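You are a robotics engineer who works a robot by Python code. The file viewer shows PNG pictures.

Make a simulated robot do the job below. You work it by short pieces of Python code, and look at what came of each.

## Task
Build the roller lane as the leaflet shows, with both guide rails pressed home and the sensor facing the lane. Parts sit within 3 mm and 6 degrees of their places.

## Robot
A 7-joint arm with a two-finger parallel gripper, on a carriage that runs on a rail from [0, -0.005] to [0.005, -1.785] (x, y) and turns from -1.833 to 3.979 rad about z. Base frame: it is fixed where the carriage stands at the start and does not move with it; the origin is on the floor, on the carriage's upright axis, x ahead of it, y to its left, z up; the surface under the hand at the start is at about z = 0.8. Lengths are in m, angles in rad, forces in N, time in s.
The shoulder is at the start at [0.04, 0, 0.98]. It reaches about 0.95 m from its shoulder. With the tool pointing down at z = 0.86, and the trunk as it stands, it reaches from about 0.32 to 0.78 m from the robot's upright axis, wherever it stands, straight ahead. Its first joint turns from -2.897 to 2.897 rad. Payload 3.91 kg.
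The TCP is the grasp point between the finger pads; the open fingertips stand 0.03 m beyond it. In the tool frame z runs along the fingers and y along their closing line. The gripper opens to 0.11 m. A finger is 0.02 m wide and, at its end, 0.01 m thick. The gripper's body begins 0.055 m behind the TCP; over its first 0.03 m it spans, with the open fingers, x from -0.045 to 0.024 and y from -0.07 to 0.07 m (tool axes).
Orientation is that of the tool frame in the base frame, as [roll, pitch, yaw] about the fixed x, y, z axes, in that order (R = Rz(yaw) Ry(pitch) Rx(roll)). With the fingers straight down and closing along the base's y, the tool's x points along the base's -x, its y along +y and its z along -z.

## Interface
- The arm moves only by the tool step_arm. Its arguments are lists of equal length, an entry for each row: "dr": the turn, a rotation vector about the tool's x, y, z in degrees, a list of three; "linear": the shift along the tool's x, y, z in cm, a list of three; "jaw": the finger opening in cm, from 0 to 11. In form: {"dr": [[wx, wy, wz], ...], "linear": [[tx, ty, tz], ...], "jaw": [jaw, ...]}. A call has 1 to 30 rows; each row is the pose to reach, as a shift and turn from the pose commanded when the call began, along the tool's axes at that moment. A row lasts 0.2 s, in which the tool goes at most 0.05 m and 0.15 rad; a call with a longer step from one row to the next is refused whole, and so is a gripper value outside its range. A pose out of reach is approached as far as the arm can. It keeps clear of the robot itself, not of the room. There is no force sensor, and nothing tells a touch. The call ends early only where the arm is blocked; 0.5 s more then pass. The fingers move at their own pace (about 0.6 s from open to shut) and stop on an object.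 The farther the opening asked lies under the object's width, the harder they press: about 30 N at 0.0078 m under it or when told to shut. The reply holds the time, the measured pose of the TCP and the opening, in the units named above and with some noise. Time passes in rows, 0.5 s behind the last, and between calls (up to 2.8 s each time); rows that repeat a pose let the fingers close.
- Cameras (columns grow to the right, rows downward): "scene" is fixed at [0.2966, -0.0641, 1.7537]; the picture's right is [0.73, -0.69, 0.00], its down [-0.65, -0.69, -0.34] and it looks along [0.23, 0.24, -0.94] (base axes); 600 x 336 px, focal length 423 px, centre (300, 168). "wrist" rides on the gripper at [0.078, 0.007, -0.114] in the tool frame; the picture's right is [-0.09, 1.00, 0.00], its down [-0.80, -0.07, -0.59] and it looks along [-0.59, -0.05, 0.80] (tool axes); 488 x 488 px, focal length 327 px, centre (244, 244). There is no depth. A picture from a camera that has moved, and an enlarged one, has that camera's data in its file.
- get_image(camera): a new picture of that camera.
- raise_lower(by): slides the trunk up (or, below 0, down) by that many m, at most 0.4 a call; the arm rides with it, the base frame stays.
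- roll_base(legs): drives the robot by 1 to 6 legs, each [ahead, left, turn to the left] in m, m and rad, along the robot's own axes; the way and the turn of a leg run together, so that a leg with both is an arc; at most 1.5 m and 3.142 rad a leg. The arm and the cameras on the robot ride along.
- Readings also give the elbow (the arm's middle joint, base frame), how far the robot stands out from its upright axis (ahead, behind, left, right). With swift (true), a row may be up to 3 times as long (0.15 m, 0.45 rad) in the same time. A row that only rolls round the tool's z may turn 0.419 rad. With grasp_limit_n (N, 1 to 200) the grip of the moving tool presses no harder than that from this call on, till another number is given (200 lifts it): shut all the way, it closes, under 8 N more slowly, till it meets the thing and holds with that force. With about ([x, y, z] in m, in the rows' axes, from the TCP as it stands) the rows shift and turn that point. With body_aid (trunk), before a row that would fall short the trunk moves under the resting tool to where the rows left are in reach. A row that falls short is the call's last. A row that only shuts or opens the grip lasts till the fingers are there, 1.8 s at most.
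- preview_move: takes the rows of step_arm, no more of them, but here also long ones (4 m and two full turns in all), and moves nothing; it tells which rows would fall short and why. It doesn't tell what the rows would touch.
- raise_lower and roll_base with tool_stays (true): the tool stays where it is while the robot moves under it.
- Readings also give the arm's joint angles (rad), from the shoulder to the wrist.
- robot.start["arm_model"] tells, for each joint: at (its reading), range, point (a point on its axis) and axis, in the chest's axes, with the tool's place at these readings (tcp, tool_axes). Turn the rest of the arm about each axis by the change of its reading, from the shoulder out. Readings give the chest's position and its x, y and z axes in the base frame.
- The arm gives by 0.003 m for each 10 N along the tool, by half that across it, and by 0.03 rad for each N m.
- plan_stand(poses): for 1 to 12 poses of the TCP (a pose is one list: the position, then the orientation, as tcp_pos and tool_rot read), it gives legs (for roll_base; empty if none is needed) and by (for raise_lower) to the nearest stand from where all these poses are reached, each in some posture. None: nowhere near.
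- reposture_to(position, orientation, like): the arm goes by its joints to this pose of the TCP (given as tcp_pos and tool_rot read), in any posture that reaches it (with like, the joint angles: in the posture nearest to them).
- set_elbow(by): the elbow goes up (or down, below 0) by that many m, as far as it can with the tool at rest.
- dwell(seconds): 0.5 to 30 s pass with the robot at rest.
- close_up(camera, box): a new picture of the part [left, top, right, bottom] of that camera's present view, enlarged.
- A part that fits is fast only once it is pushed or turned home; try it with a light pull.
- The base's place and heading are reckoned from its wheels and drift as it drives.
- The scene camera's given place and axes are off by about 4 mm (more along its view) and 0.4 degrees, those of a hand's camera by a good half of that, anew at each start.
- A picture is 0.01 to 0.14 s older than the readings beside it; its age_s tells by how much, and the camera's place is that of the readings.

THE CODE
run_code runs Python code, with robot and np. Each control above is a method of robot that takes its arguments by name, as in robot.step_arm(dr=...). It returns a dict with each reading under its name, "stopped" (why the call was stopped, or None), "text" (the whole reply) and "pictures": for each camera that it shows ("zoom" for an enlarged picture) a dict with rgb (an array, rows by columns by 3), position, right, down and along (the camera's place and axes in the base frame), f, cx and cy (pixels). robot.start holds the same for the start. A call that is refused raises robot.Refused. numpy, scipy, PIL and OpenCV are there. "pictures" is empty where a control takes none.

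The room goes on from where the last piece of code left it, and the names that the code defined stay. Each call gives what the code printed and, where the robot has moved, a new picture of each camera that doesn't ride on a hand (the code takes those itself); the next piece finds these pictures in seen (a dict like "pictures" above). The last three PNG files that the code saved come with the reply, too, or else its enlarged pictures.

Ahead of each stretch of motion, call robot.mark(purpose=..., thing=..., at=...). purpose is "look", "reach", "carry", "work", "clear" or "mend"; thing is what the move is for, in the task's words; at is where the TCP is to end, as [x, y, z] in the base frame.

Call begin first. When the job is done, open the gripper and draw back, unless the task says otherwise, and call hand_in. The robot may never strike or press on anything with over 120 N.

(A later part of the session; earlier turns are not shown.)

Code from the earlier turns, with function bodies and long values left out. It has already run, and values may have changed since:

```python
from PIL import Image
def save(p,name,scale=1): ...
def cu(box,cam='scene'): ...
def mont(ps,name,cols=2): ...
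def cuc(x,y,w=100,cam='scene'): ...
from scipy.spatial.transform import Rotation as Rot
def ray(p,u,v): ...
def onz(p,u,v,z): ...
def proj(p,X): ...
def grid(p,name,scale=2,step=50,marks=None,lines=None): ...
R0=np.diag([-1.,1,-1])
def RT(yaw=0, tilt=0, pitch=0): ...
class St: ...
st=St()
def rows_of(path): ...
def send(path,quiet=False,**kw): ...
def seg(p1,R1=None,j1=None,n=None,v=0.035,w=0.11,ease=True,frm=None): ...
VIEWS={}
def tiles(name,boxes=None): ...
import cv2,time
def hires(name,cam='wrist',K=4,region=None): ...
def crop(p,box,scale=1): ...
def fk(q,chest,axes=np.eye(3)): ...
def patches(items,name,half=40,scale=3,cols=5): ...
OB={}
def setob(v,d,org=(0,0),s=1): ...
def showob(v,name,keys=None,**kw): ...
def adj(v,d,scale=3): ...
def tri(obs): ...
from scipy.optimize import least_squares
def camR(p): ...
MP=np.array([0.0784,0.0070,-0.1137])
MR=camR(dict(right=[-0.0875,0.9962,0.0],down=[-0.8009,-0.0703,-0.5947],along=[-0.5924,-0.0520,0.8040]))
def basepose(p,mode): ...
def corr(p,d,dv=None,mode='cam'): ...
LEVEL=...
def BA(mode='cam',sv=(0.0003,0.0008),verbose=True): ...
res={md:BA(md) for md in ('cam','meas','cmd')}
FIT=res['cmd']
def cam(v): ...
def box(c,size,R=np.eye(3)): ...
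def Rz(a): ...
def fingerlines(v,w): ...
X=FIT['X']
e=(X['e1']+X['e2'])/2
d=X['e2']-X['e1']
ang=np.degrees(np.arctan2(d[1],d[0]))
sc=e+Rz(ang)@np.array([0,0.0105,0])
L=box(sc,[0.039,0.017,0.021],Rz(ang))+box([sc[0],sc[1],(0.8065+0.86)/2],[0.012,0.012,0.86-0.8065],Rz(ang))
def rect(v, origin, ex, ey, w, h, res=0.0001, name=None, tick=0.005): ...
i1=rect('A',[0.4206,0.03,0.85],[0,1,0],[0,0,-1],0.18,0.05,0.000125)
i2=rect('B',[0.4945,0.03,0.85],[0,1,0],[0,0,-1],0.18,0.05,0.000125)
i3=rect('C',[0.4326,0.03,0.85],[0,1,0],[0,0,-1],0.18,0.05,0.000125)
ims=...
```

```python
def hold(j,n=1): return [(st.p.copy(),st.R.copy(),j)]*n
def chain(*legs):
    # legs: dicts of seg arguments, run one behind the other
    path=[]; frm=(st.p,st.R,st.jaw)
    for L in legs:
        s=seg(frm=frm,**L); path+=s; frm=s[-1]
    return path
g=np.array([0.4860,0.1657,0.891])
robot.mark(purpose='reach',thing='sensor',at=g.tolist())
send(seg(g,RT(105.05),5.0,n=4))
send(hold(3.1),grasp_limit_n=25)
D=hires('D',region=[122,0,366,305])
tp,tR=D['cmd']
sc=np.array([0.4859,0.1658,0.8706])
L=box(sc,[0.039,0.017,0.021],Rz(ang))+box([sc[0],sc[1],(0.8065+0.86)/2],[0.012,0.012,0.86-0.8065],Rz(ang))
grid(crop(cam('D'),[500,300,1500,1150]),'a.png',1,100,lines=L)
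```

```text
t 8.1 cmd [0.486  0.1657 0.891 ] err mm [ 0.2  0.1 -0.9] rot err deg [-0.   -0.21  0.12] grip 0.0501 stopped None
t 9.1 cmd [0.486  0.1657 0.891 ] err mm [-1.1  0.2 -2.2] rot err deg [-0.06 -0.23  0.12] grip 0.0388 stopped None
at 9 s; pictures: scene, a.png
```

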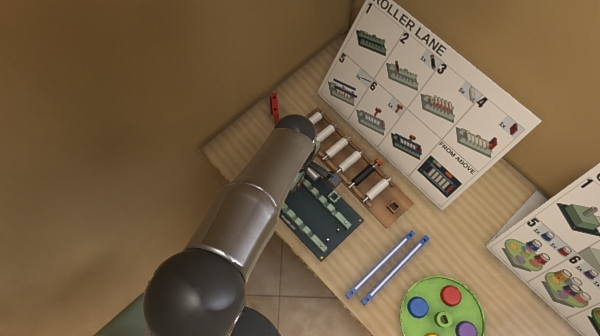

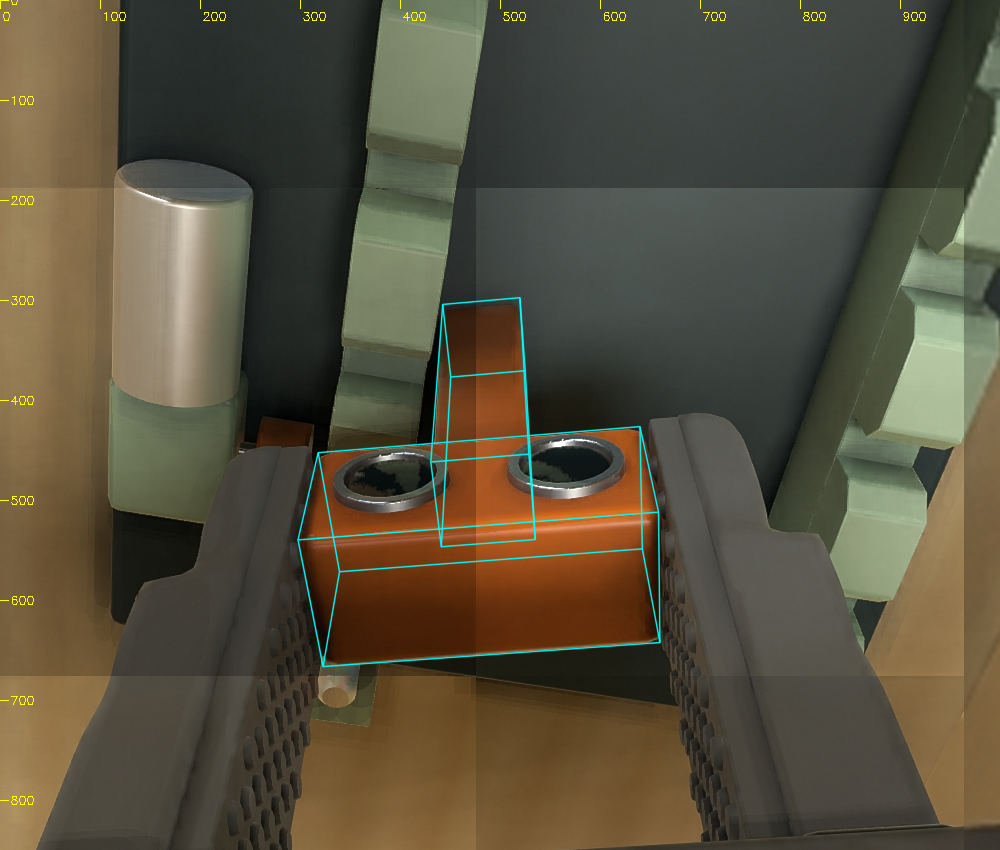

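```python
def flow(pts,R1=None,j1=None,rad=0.03,v=0.036,w=0.12,rspan=(0.1,0.9),jspan=(0.1,0.8),nmin=3,slow_end=1.0):
    # rounded polyline from the commanded pose, eased at both ends; the hand turns and opens on the way
    P=[st.p]+[np.array(p,float) for p in pts]; R1=st.R if R1 is None else R1; j1=st.jaw if j1 is None else j1
    D=[P[0]]
    for i in range(1,len(P)-1):
        a,b,c=P[i-1],P[i],P[i+1]; la,lc=np.linalg.norm(b-a),np.linalg.norm(c-b)
        r=rad[i-1] if isinstance(rad,(list,tuple)) else rad
        ra=min(r,la*(0.5 if i>1 else 0.7)); rc=min(r,lc*(0.5 if i<len(P)-2 else 0.7))
        A_=b+(a-b)*ra/la; C_=b+(c-b)*rc/lc
        for t in np.linspace(0,1,21): D.append((1-t)**2*A_+2*t*(1-t)*b+t*t*C_)
    D.append(P[-1]); D=np.array(D)
    s=np.r_[0,np.cumsum(np.linalg.norm(np.diff(D,axis=0),axis=1))]; Ltot=s[-1]
    rv=Rot.from_matrix(st.R.T@R1).as_rotvec()
    def sm(x): x=np.clip(x,0,1); return 0.5*x+0.5*(3*x*x-2*x**3)
    n=max(nmin,int(np.ceil(Ltot/v)))
    while True:
        u=np.arange(n+1)/n; e=0.3*u+0.7*(3*u*u-2*u**3)
        pos=np.stack([np.interp(e*Ltot,s,D[:,k]) for k in range(3)],1)
        fr=sm((e-rspan[0])/(rspan[1]-rspan[0])); fj=sm((e-jspan[0])/(jspan[1]-jspan[0]))
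        if np.linalg.norm(np.diff(pos,axis=0),axis=1).max()<=min(v*1.25,0.048) and np.diff(fr).max()*np.linalg.norm(rv)<=min(w*1.2,0.145): break
        n+=1
    return [(pos[k],st.R@Rot.from_rotvec(rv*fr[k]).as_matrix(),st.jaw+(j1-st.jaw)*fj[k]) for k in range(1,n+1)]
tsock=np.mean([FIT['X'][k] for k in ('t1','t2','t3','t4')],0); print(tsock)
sens_in_tool=st.R.T@(np.array([0.4859,0.1659,0.8065])-st.p); print(sens_in_tool)
Rp=RT(88.2)
hov=np.array([tsock[0],tsock[1],0.8216+0.007])-Rp@sens_in_tool
robot.mark(purpose='carry',thing='sensor (out of the lane, to its holder on the tray)',at=(hov-[0,0,0.022]).tolist())
path=flow([st.p+[0,0,0.065],[hov[0],hov[1],0.955],hov],Rp,rad=0.025,rspan=(0.2,0.85)); print(len(path))
send(path)
E=hires('E')
def sensorlines(p,R):
    b=p+R@sens_in_tool
    return box(b-R[:,2]*0.027,[0.012,0.012,0.054],R)+box(b-R[:,2]*0.0641,[0.017,0.039,0.021],R)
L=sensorlines(*E['cmd'])+box(tsock,[0.0216,0.0216,0],Rz(-1.8))
grid(crop(cam('E'),[500,300,1500,1150]),'a.png',1,100,lines=L)
save(crop(E,[0,0,1952,1220],0.65),'b.png')
```

```text
[ 0.6111 -0.0222  0.8216]
[-0.0002  0.      0.0845]
10
t 11.5 cmd [ 0.6111 -0.0224  0.9131] err mm [-0.8451  0.1397 -2.2   ] rot err deg [-0.23 -0.03 -0.05] grip 0.0388 stopped None
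at 12 s; pictures: scene, a.png, b.png
```

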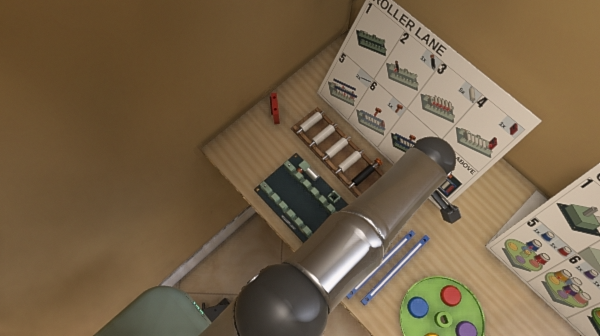

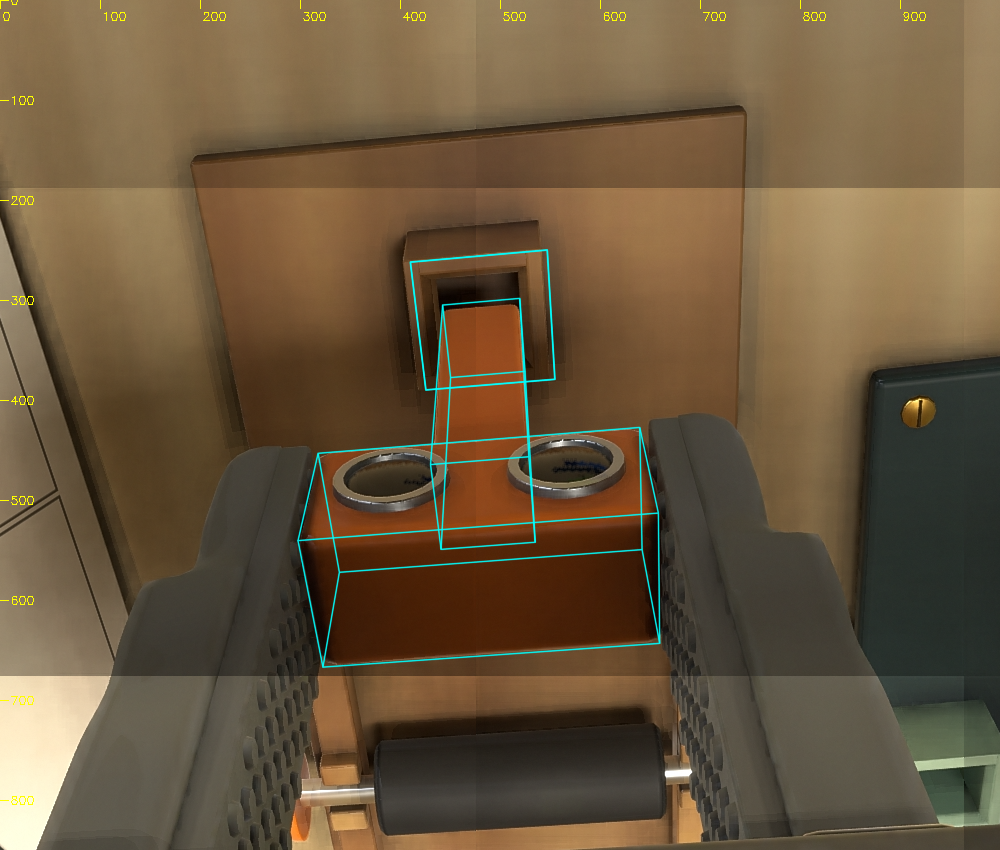

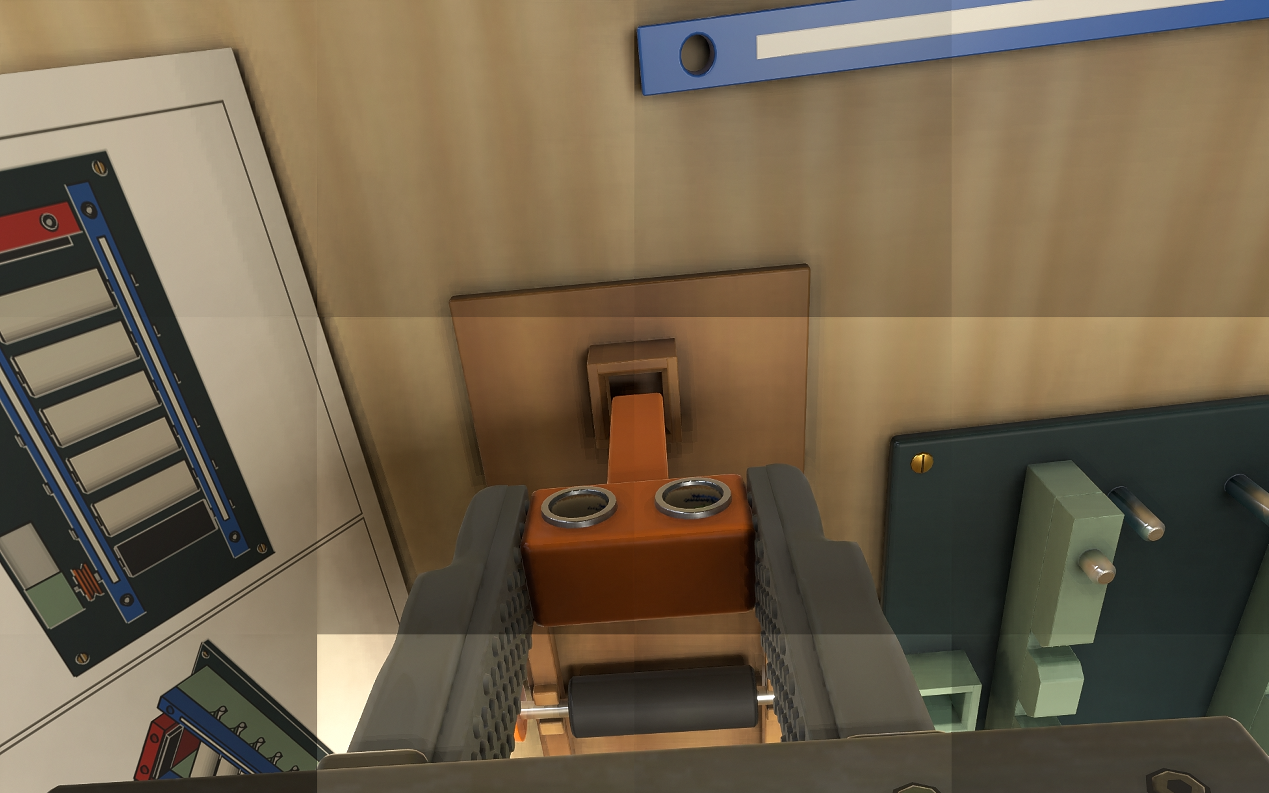

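```python
def predict(v,keys):
    c=cam(v)
    for k in keys: OB[(v,k)]=proj(c,FIT['X'][k])
predict('E',['t1','t4','tc','sNE','pc','qf','wf','k1','k4'])
predict('D',['pa','wa1','wa2'])
patches([(v+' '+k,VIEWS[v],OB[(v,k)]) for (v,k) in OB if v in 'ED'],'a.png')
```

```text
at 12 s; pictures: a.png
```

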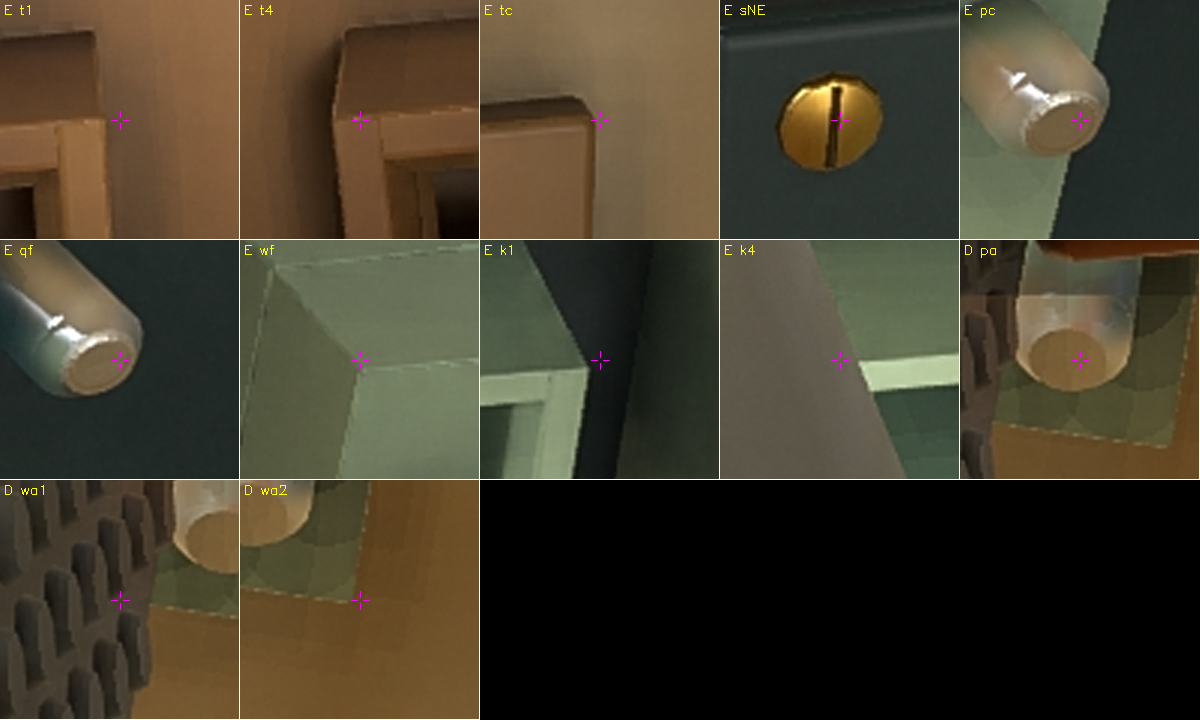

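```python
adj('E',dict(t1=(-17,-3),t4=(-26,-3),tc=(-11,3),sNE=(-7,6),pc=(-20,6),qf=(-20,3),wf=(-1,11),k1=(-12,7)))
adj('D',dict(pa=(-14,-1),wa2=(-7,4)))
del OB[('E','k4')], OB[('D','wa1')]
res={md:BA(md,sv=(0.0004,0.001)) for md in ('cam','meas','cmd')}
FIT=res['cmd']
for k in FIT['X']: print(k,FIT['X'][k])
print(FIT['det']['E'])
tsock=np.mean([FIT['X'][k] for k in ('t1','t2','t3','t4')],0); print(tsock)
def toolpose(v):
    # tool pose that the fitted view implies
    c=cam(v); Rc=camR(c); m=FIT['m']
    Rm=MR@Rot.from_rotvec(m[3:]).as_matrix(); pm=MP+MR@m[:3]
    R=Rc@Rm.T; return c['position']-R@pm,R
for v in 'ABCDE':
    p,R=toolpose(v); print(v,(p-VIEWS[v]['cmd'][0])*1000,np.degrees(Rot.from_matrix(R@VIEWS[v]['cmd'][1].T).as_rotvec()),'reading',(VIEWS[v]['meas'][0]-VIEWS[v]['cmd'][0])*1000)
L=sensorlines(*toolpose('E'))+box(tsock,[0.0216,0.0216,0],Rz(-1.8))
grid(crop(cam('E'),[750,450,1250,900]),'a.png',2,100,lines=L)
```

```text
cam cost 31.0 mount [-0.3574  1.1227  0.7348] [ 0.3978 -0.1225 -0.0838] scene [-2.383  -4.6407  1.786 ] [-0.0035 -0.744  -0.244 ]
  A [-0.01 -0.09  0.01] [ 0.002  0.031 -0.046] rms 0.56
  B [-0.14 -0.04  0.47] [ 0.002 -0.002  0.024] rms 0.46
  C [-0.28  0.45 -0.19] [-0.    -0.122  0.066] rms 0.51
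  D [ 0.44 -0.15  0.05] [0.012 0.028 0.   ] rms 0.29
  E [ 0.01 -0.07 -0.28] [ 0.003  0.021 -0.047] rms 0.41
meas cost 31.0 mount [-1.2256 -0.3613  0.3631] [ 0.3445 -0.2343 -0.0215] scene [-1.457  -3.5029 -2.7123] [ 0.0343 -0.6996 -0.1281]
  A [ 0.1   0.39 -0.08] [-0.036  0.009 -0.002] rms 0.58
  B [-0.13 -0.99 -0.09] [ 0.079  0.017 -0.025] rms 0.42
  C [-0.22 -0.05  0.3 ] [ 0.015 -0.089  0.082] rms 0.48
  D [0.05 0.21 0.01] [-0.013  0.003 -0.001] rms 0.27
  E [ 0.15  0.1  -0.11] [-0.016  0.03  -0.043] rms 0.4
cmd cost 23.7 mount [0.1054 0.3458 0.8776] [ 0.3775 -0.3587 -0.1406] scene [-2.4985 -3.4548 -2.0912] [ 0.0851 -0.6691 -0.2187]
  A [ 0.03 -0.01  0.04] [ 0.02  -0.006  0.045] rms 0.59
  B [-0.18  0.17 -0.29] [-0.025 -0.025 -0.032] rms 0.36
  C [-0.19 -0.01  0.05] [ 0.015 -0.022  0.023] rms 0.36
  D [ 0.18 -0.04  0.04] [0.005 0.012 0.   ] rms 0.36
  E [ 0.16 -0.1   0.18] [ 0.004  0.023 -0.044] rms 0.37
a1 [0.576  0.2641 0.8176]
a2 [0.5746 0.2179 0.8176]
a3 [0.5732 0.1718 0.8176]
a4 [0.5717 0.1258 0.8176]
a5 [0.5704 0.0798 0.8176]
a6 [0.569  0.0339 0.8176]
e1 [0.4792 0.1536 0.8704]
e2 [0.4984 0.1588 0.8704]
k1 [0.5174 0.0766 0.825 ]
k2 [0.5173 0.0975 0.825 ]
k3 [0.5381 0.0975 0.8251]
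k4 [0.5381 0.0767 0.8251]
pa [0.5006 0.2088 0.8482]
pb [0.4267 0.2087 0.8482]
pc [0.5009 0.025  0.8482]
pd [0.4269 0.0248 0.8482]
qf [0.4798 0.026  0.8292]
qn [0.4479 0.0259 0.8292]
sNE [0.5359 0.0091 0.808 ]
sNW [0.5354 0.2249 0.808 ]
sSE [0.413  0.0089 0.808 ]
sSW [0.4127 0.2246 0.808 ]
sb2 [0.482  0.159  0.8079]
t1 [ 0.6008 -0.0324  0.8207]
t2 [ 0.6016 -0.0106  0.8207]
t3 [ 0.6233 -0.0112  0.8207]
t4 [ 0.6224 -0.033   0.8207]
tc [ 0.5666 -0.0449  0.8055]
wa1 [0.5062 0.221  0.8389]
wa2 [0.4945 0.2209 0.8389]
wb1 [0.432  0.2206 0.8389]
wf [0.5069 0.0132 0.8389]
wn [0.4332 0.0132 0.8388]
[[-0.6818  0.3882]
 [ 0.7423  0.3021]
 [-0.0855  0.1515]
 [-0.2364  0.0163]
 [ 0.5065 -0.4393]
 [ 0.2084 -0.0504]
 [-0.399  -0.1921]
 [ 0.134  -0.365 ]]
[ 0.612  -0.0218  0.8207]
A [-0.0221  0.0079 -0.0654] [ 0.0138  0.0257 -0.0401] reading [-0.1 -0.1 -1.6]
B [ 0.2207 -0.1013  0.3665] [ 0.0025 -0.0461  0.0116] reading [ 0.   1.1 -0.1]
C [ 0.2334  0.0333 -0.0662] [-0.0136 -0.0065 -0.031 ] reading [-0.4 -0.2 -0.5]
D [-0.2062 -0.0551 -0.0584] [-0.0063  0.0084  0.0068] reading [-1.1  0.2 -2.2]
E [-0.2053  0.0411 -0.2087] [-0.0048 -0.0073  0.0492] reading [-0.8451  0.1397 -2.2   ]
at 12 s; pictures: a.png
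```

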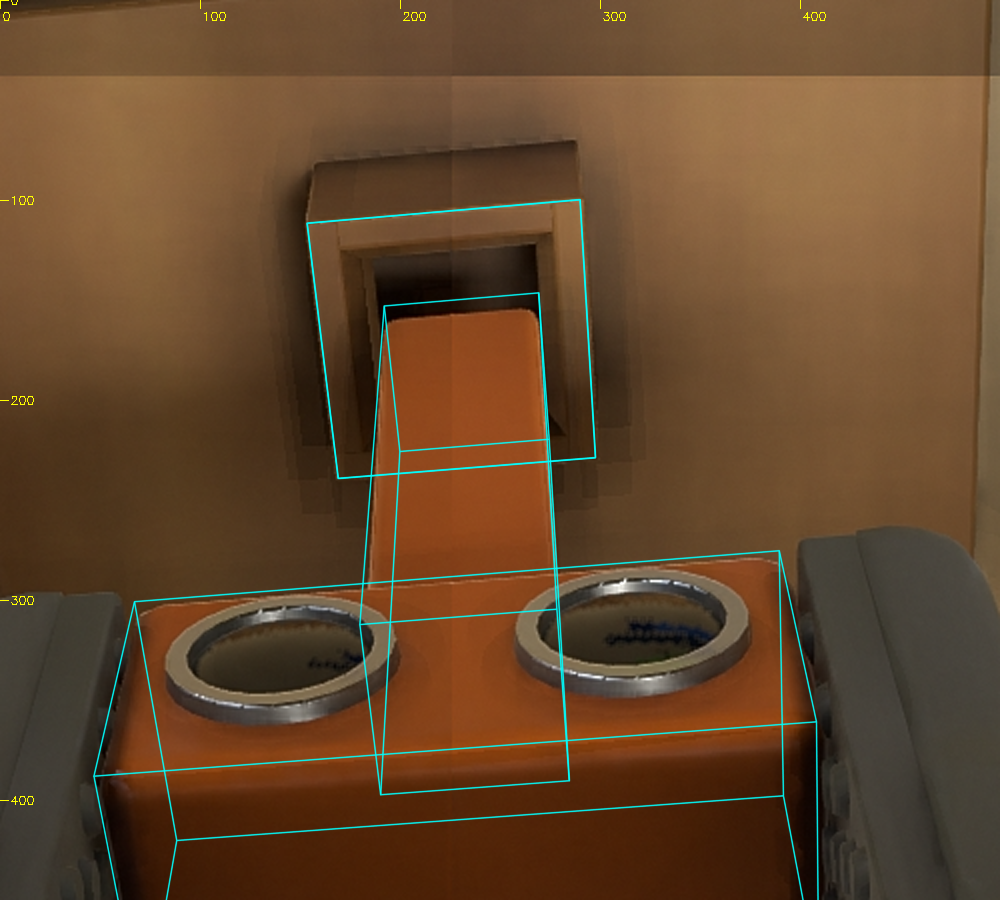

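```python
ims=[rect(v,[0.56,0.285,0.8176],[1,0,0],[0,-1,0],0.12,0.27,0.00025,tick=0.01) for v in ('B','C','S2')]
mont(ims,'a.png',3)
ims=[rect(v,[0.56,0.105,0.8176],[1,0,0],[0,-1,0],0.12,0.09,0.0002) for v in ('A','B','E','S3')]
mont(ims,'b.png',2)
```

```text
at 12 s; pictures: a.png, b.png
```

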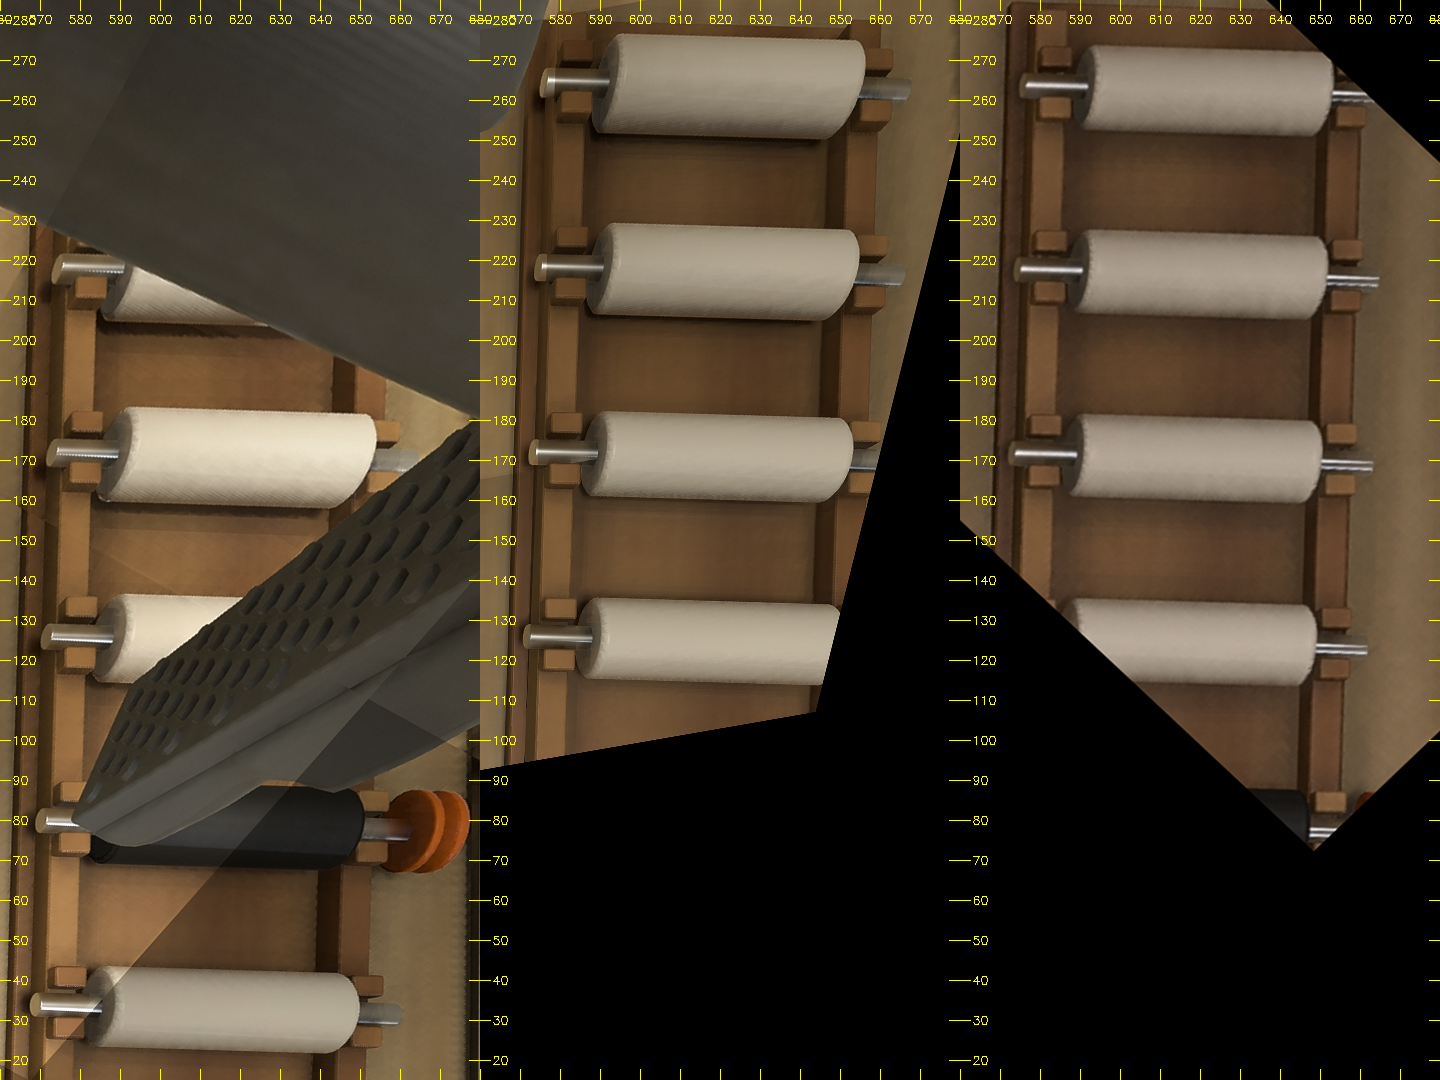

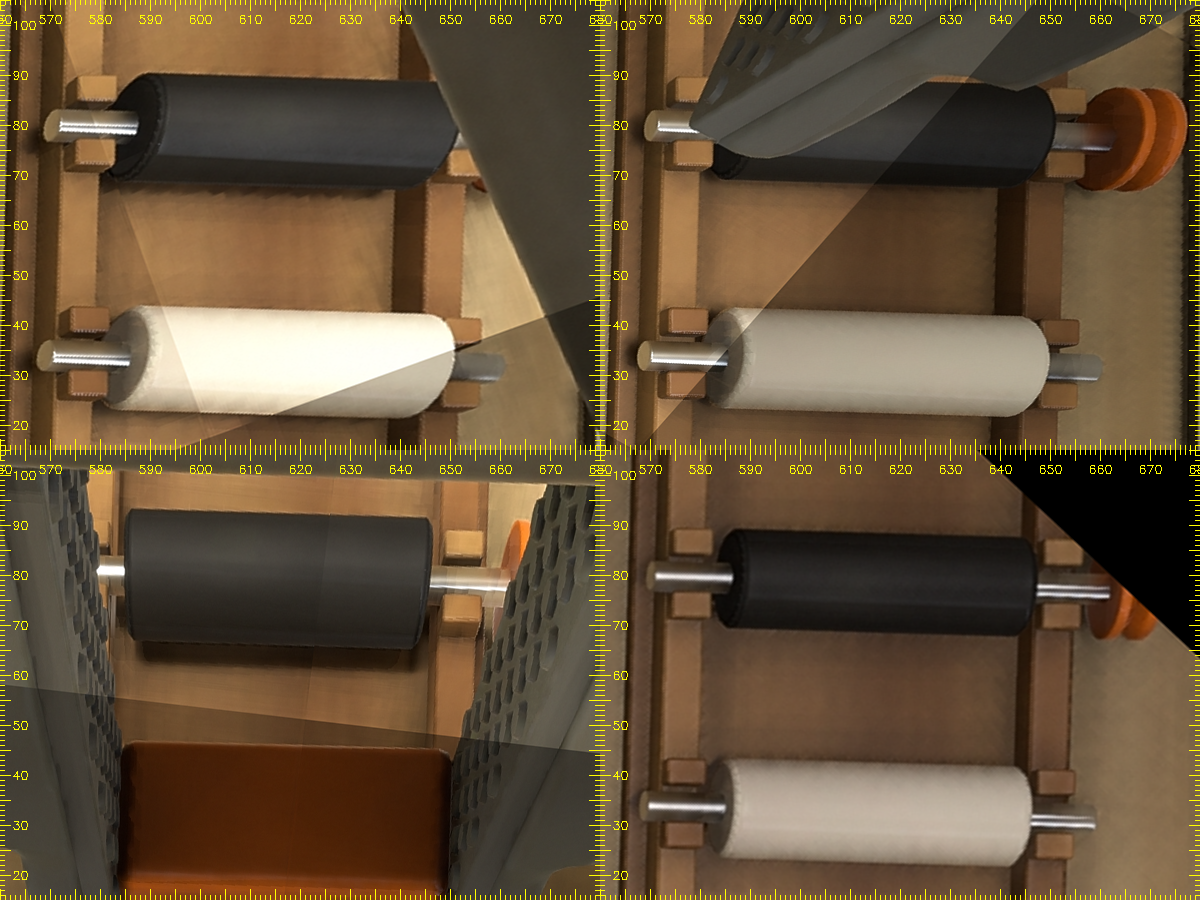

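```python
tgt=np.array([0.6122,-0.0224,0.8900])
robot.mark(purpose='carry',thing='sensor (to its holder on the tray)',at=tgt.tolist())
send(chain(dict(p1=[tgt[0],tgt[1],0.9075],n=1),dict(p1=tgt,n=3)))
F=hires('F',region=[122,61,366,305])
L=sensorlines(*F['cmd'])+box(tsock,[0.0216,0.0216,0],Rz(-1.8))
grid(crop(cam('F'),[750,450,1250,900]),'a.png',2,100,lines=L)
```

```text
t 12.6 cmd [ 0.6122 -0.0224  0.89  ] err mm [ 0.2  0.4 -0.7] rot err deg [-0.23 -0.03  0.07] grip 0.0388 stopped None
at 13 s; pictures: scene, a.png
```

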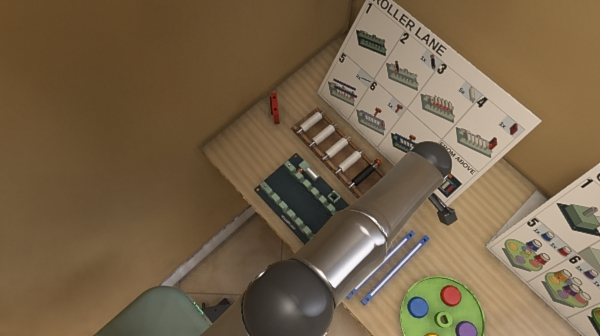

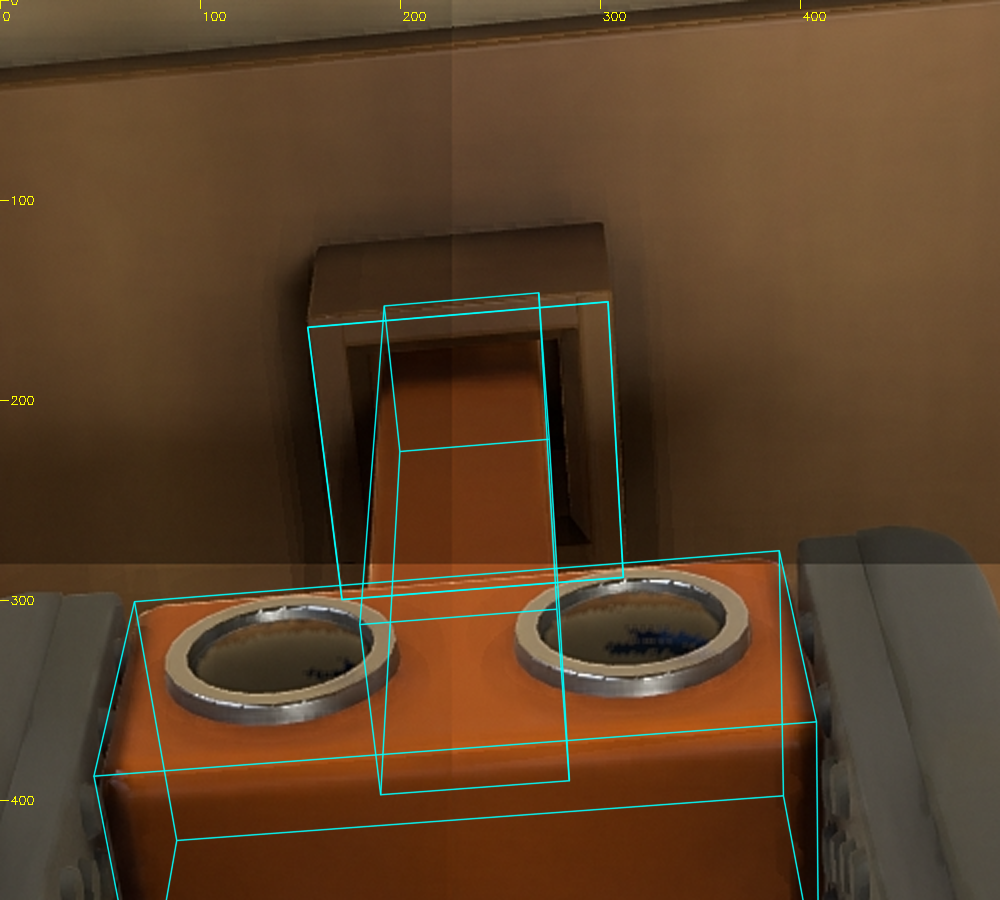

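```python
TY=-1.8
TR={i:FIT['X']['a%d'%i]+Rz(TY)@np.array([0.045,0,0]) for i in range(1,7)}; print(TR)
robot.mark(purpose='clear',thing='sensor',at=(st.p+[0,0,0.04]).tolist())
send(hold(4.9),quiet=True)
robot.mark(purpose='reach',thing='black drive roller',at=(TR[5]+[0,0,0.022]).tolist())
path=flow([st.p+[0,0,0.055],[TR[5][0],TR[5][1],0.935],[TR[5][0],TR[5][1],0.875]],RT(TY),3.2,rad=0.03,rspan=(0.17,0.85),jspan=(0.25,0.8)); print(len(path))
for p,R,j in path: print(p,np.degrees(Rot.from_matrix(R@R0.T).as_rotvec())[2].round(1),round(j,2))
send(path)
G=hires('G')
def rollerlines(c,d,r=0.01,hl=0.03,al=0.045,n=24):
    d=np.array(d,float); d/=np.linalg.norm(d); a=np.cross(d,[0,0,1.]); a/=np.linalg.norm(a); b=np.cross(d,a); L=[]
    for t,rr in ((-hl,r),(hl,r),(-al,0.003),(al,0.003)):
        ring=[c+d*t+rr*(a*np.cos(q)+b*np.sin(q)) for q in np.linspace(0,2*np.pi,n+1)]
        L+=list(zip(ring[:-1],ring[1:]))
    return L
L=sum([rollerlines(TR[i],Rz(TY)[:,0]) for i in (4,5,6)],[])
grid(crop(cam('G'),[400,150,1600,1150]),'a.png',1,100,lines=L+fingerlines('G',0.032))
```

```text
{1: array([0.6209, 0.2627, 0.8176]), 2: array([0.6196, 0.2165, 0.8176]), 3: array([0.6182, 0.1704, 0.8176]), 4: array([0.6167, 0.1244, 0.8176]), 5: array([0.6154, 0.0784, 0.8176]), 6: array([0.6139, 0.0325, 0.8176])}
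28
[ 0.6122 -0.0224  0.8926] 88.2 4.9
[ 0.6122 -0.0224  0.8961] 88.2 4.9
[ 0.6122 -0.0224  0.9006] 88.2 4.9
[ 0.6122 -0.0224  0.9058] 88.2 4.9
[ 0.6122 -0.0224  0.9118] 88.2 4.9
[ 0.6122 -0.0223  0.9185] 88.2 4.9
[ 0.6122 -0.0212  0.9256] 87.2 4.9
[ 0.6123 -0.0182  0.9328] 83.8 4.9
[ 0.6125 -0.0125  0.9386] 79.3 4.87
[ 0.6128 -0.0046  0.9417] 73.8 4.78
[0.613  0.0042 0.9423] 67.5 4.65
[0.6133 0.0133 0.9415] 60.4 4.5
[0.6136 0.0225 0.9405] 52.8 4.33
[0.6139 0.0318 0.9396] 44.9 4.15
[0.6142 0.041  0.9387] 36.9 3.96
[0.6145 0.0502 0.9378] 29.2 3.78
[0.6148 0.0591 0.9358] 21.9 3.61
[0.615  0.067  0.9317] 15.3 3.46
[0.6152 0.073  0.9256] 9.5 3.34
[0.6154 0.0765 0.9183] 4.6 3.24
[0.6154 0.0781 0.9107] 0.8 3.2
[0.6154 0.0784 0.9035] -1.8 3.2
[0.6154 0.0784 0.8968] -1.8 3.2
[0.6154 0.0784 0.8908] -1.8 3.2
[0.6154 0.0784 0.8856] -1.8 3.2
[0.6154 0.0784 0.8811] -1.8 3.2
[0.6154 0.0784 0.8776] -1.8 3.2
[0.6154 0.0784 0.875 ] -1.8 3.2
t 19.1 cmd [0.6154 0.0784 0.875 ] err mm [-0.3094  0.8048 -0.9   ] rot err deg [-0.16 -0.22  0.1 ] grip 0.0327 stopped None
at 19 s; pictures: scene, a.png
```

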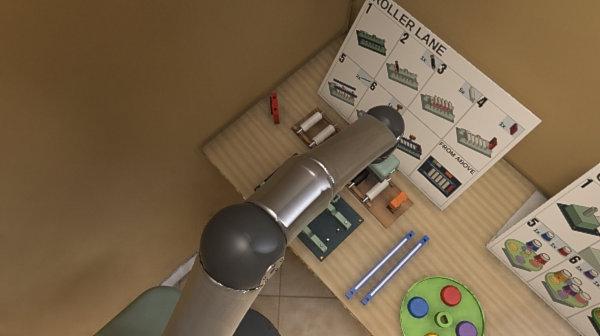

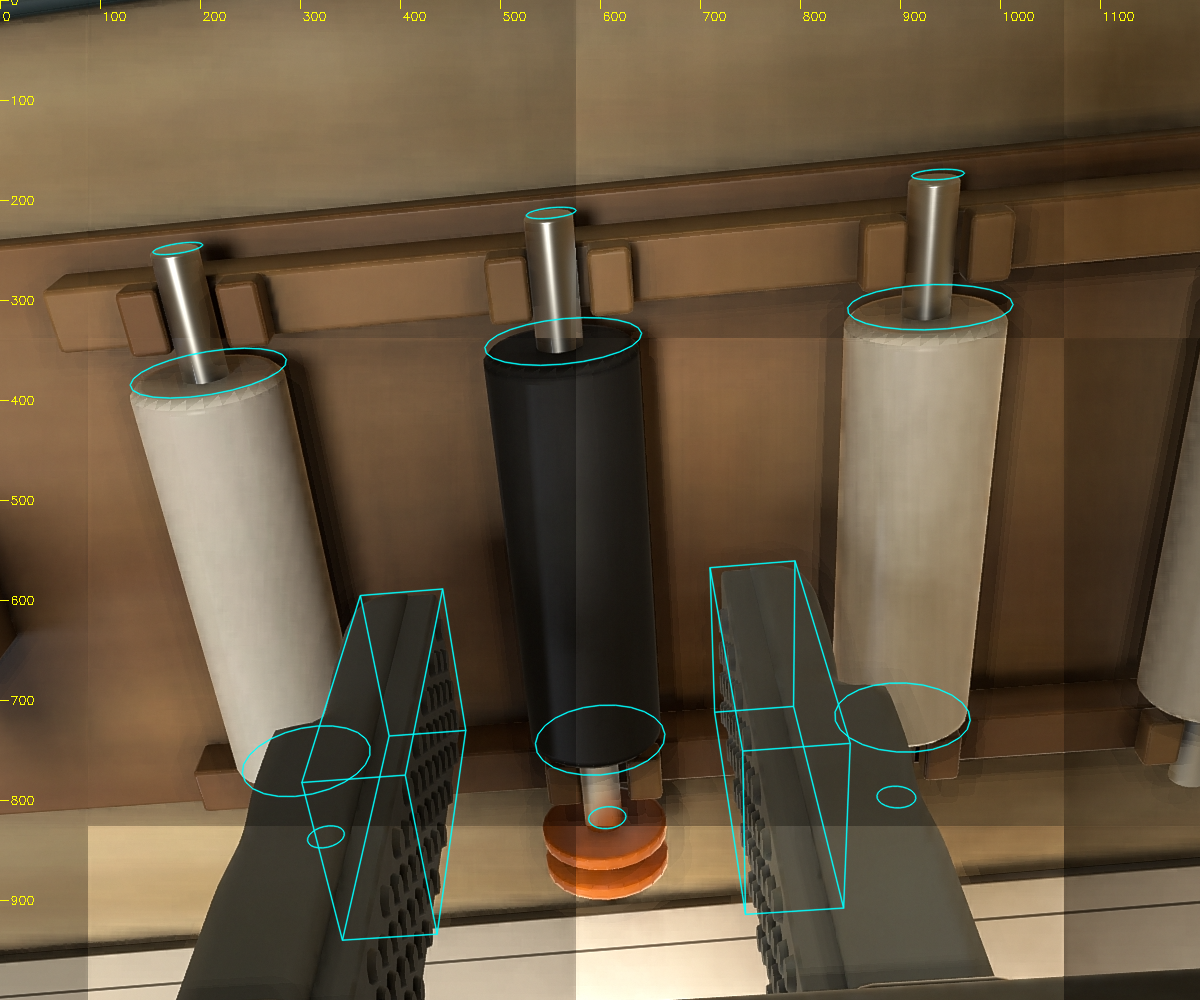

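```python
def flow(pts,R1=None,j1=None,rad=0.03,v=0.04,w=0.135,rspan=(0.1,0.9),jspan=(0.1,0.8),nmin=3):
    P=[st.p]+[np.array(p,float) for p in pts]; R1=st.R if R1 is None else R1; j1=st.jaw if j1 is None else j1
    D=[P[0]]
    for i in range(1,len(P)-1):
        a,b,c=P[i-1],P[i],P[i+1]; la,lc=np.linalg.norm(b-a),np.linalg.norm(c-b)
        r=rad[i-1] if isinstance(rad,(list,tuple)) else rad
        ra=min(r,la*(0.5 if i>1 else 0.7)); rc=min(r,lc*(0.5 if i<len(P)-2 else 0.7))
        A_=b+(a-b)*ra/la; C_=b+(c-b)*rc/lc
        for t in np.linspace(0,1,21): D.append((1-t)**2*A_+2*t*(1-t)*b+t*t*C_)
    D.append(P[-1]); D=np.array(D)
    s=np.r_[0,np.cumsum(np.linalg.norm(np.diff(D,axis=0),axis=1))]; Ltot=s[-1]
    rv=Rot.from_matrix(st.R.T@R1).as_rotvec()
    def sm(x): x=np.clip(x,0,1); return 0.6*x+0.4*(3*x*x-2*x**3)
    e=np.linspace(0,1,801); pos=np.stack([np.interp(e*Ltot,s,D[:,k]) for k in range(3)],1)
    fr=sm((e-rspan[0])/(rspan[1]-rspan[0])); fj=sm((e-jspan[0])/(jspan[1]-jspan[0]))
    dist=np.minimum(e,1-e)*Ltot; vv=np.minimum(v,0.008+0.75*dist)   # slow near both ends
    dt=np.maximum(np.linalg.norm(np.diff(pos,axis=0),axis=1)/vv[1:],np.diff(fr)*np.linalg.norm(rv)/w)
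    T=np.r_[0,np.cumsum(dt)]; n=max(nmin,int(np.ceil(T[-1]))); out=[]
    for k in range(1,n+1):
        ek=np.interp(T[-1]*k/n,T,e)
        out.append((np.array([np.interp(ek,e,pos[:,c]) for c in range(3)]),st.R@Rot.from_rotvec(rv*np.interp(ek,e,fr)).as_matrix(),st.jaw+(j1-st.jaw)*np.interp(ek,e,fj)))
    return out
g=TR[5]+np.array([0,-0.0003,0.022])
robot.mark(purpose='reach',thing='black drive roller',at=g.tolist())
send(seg(g,n=3))
send(hold(1.3),grasp_limit_n=25)
H_=hires('H',region=[122,0,366,305])
rin=st.R.T@(TR[5]-st.p); print(rin)
grid(crop(cam('H'),[500,300,1500,1200]),'a.png',1,100,lines=rollerlines(TR[5],Rz(TY)[:,0],hl=0.0295))
LX=0.4639; SL=[0.1888,0.1628,0.1368,0.1108,0.0848,0.0588]; ZS=0.8302
Rl=RT(0.05)
hov=np.array([LX,SL[0],0.855])-Rl@rin
robot.mark(purpose='carry',thing='black drive roller',at=(hov-[0,0,0.0248]).tolist())
if st.out['grip_width']>0.016:
    path=flow([st.p+[0,0,0.062],[hov[0],hov[1],0.902],hov],Rl,rad=[0.03,0.015],rspan=(0.2,0.8)); print(len(path))
    send(path)
    I_=hires('I')
    def lanelines():
        L=[]
        for x in (0.4269,0.5008):
            ys=[0.2208]+[y+s*0.0065 for y in SL for s in (1,-1)]+[0.0132]
            for a,b in zip(ys[::2],ys[1::2]): L+=box([x,(a+b)/2,0.839],[0.012,abs(a-b),0])
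        return L
    grid(crop(cam('I'),[400,100,1600,1200]),'b.png',1,100,lines=rollerlines(st.p+st.R@rin,st.R[:,0],hl=0.0295)+lanelines())
```

```text
t 20.2 cmd [0.6154 0.0781 0.8396] err mm [0.2906 0.7048 0.0609] rot err deg [-0.04 -0.23  0.1 ] grip 0.0327 stopped None
t 21.6 cmd [0.6154 0.0781 0.8396] err mm [ 0.2906  0.9048 -0.1391] rot err deg [-0.04 -0.34  0.1 ] grip 0.0189 stopped None
[0.     0.0003 0.022 ]
9
t 23.8 cmd [0.4639 0.1885 0.877 ] err mm [-0.8097 -0.1002 -1.    ] rot err deg [-0.09  0.06 -0.14] grip 0.0189 stopped None
at 24 s; pictures: scene, a.png, b.png
```

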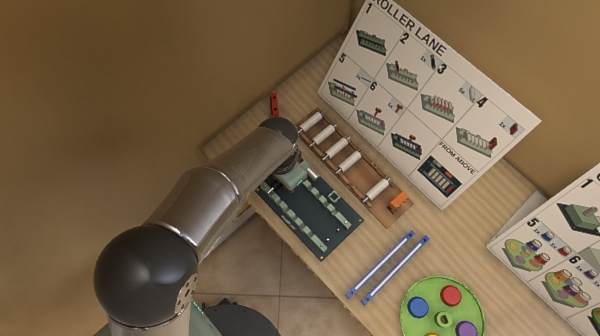

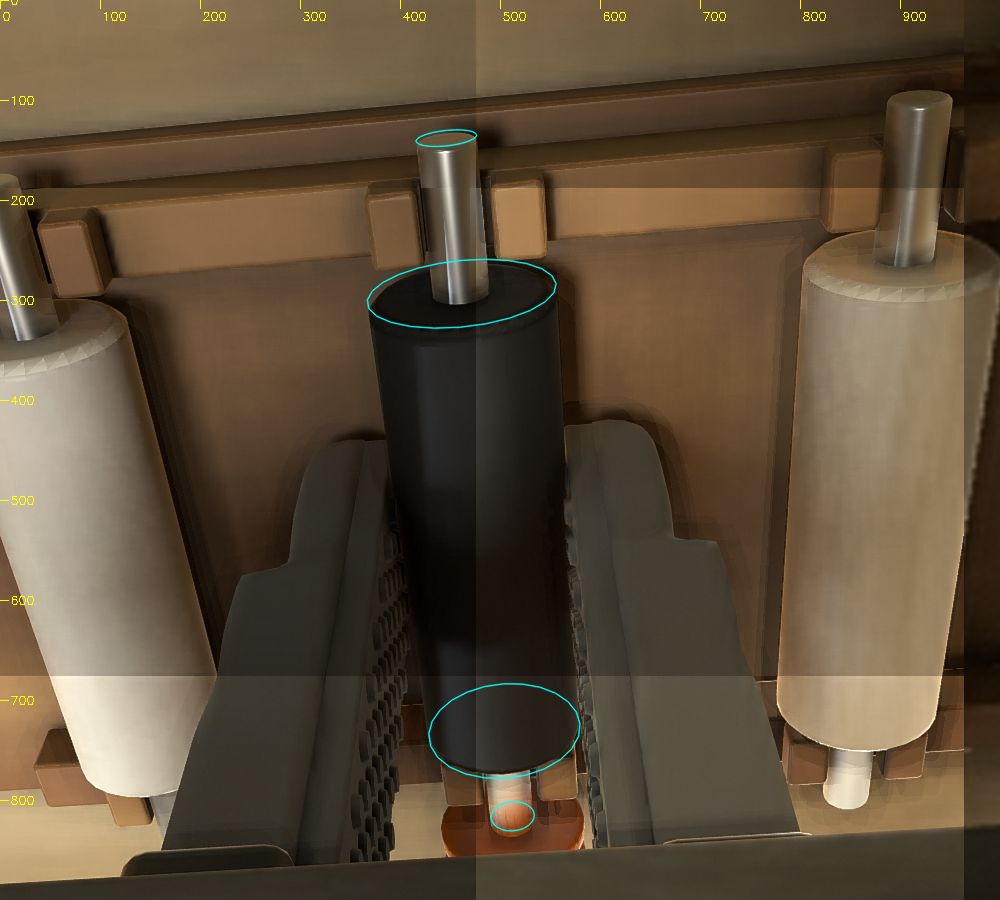

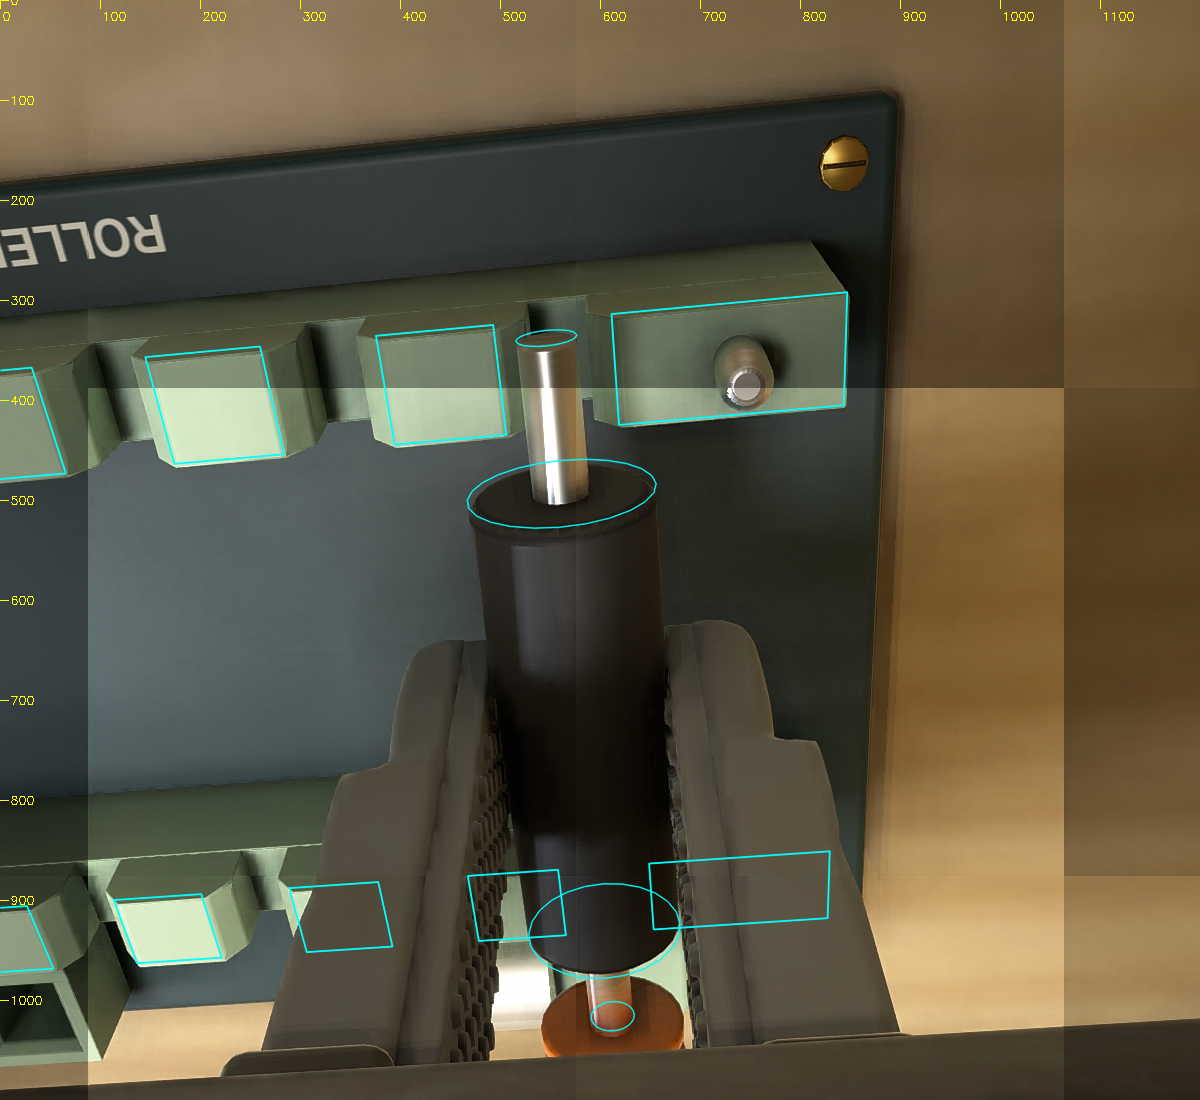

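```python
tgt=st.p.copy(); tgt[2]=ZS+0.0005+0.022
robot.mark(purpose='carry',thing='black drive roller',at=tgt.tolist())
send(seg(tgt,n=4))
J=hires('J',region=[122,0,366,305])
grid(crop(cam('J'),[400,200,1600,1200]),'b.png',1,100,lines=rollerlines(st.p+st.R@rin,st.R[:,0],hl=0.0295)+lanelines())
```

```text
t 25.0 cmd [0.4639 0.1885 0.8527] err mm [ 1.3903 -0.5002 -0.3   ] rot err deg [-0.09 -0.06 -0.14] grip 0.0189 stopped None
at 25 s; pictures: scene, b.png
```

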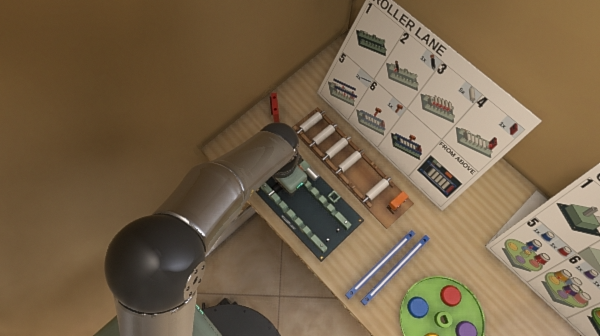

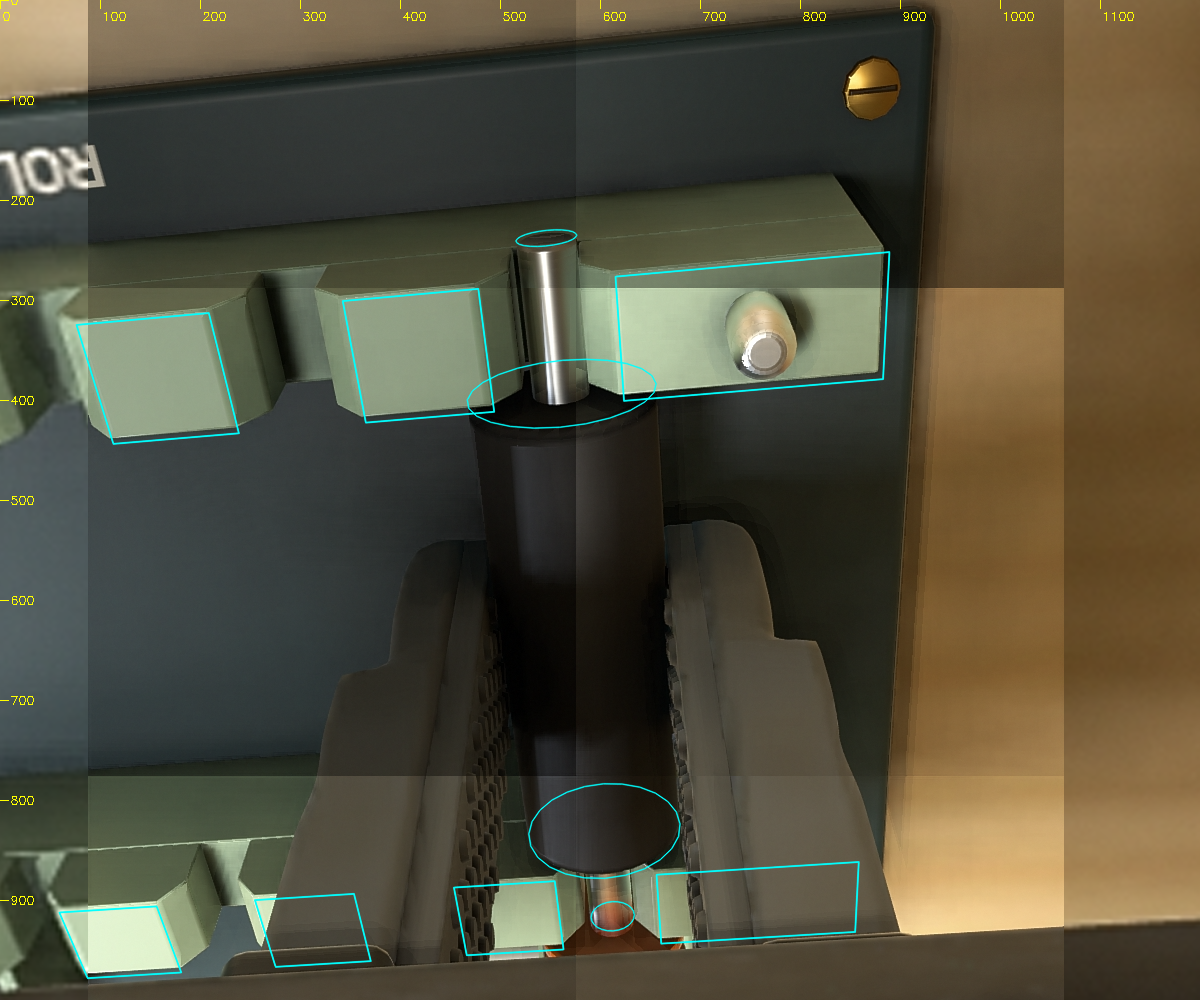

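```python
robot.mark(purpose='clear',thing='black drive roller',at=(st.p+[0,0,0.03]).tolist())
send(hold(3.0),quiet=True)
DG=0.0045   # fingertips this far below the roller's axis
robot.mark(purpose='reach',thing='white roller',at=(TR[1]+[0,0,0.03-DG]).tolist())
path=flow([st.p+[0,0,0.05],[TR[1][0],TR[1][1]-0.0003,0.90],[TR[1][0],TR[1][1]-0.0003,0.872]],RT(TY),3.0,rad=[0.025,0.02]); print(len(path))
send(path)
K_=hires('K')
L=sum([rollerlines(TR[i],Rz(TY)[:,0],hl=0.0295) for i in (1,2)],[])
grid(crop(cam('K'),[0,0,1952,1220],0.65),'a.png',1,100,lines=L+fingerlines('K',0.03))
```

```text
9
t 27.8 cmd [0.6209 0.2624 0.872 ] err mm [-2.5299 -0.392  -2.6   ] rot err deg [ 0.15 -0.   -0.12] grip 0.03 stopped None
at 28 s; pictures: scene, a.png
```

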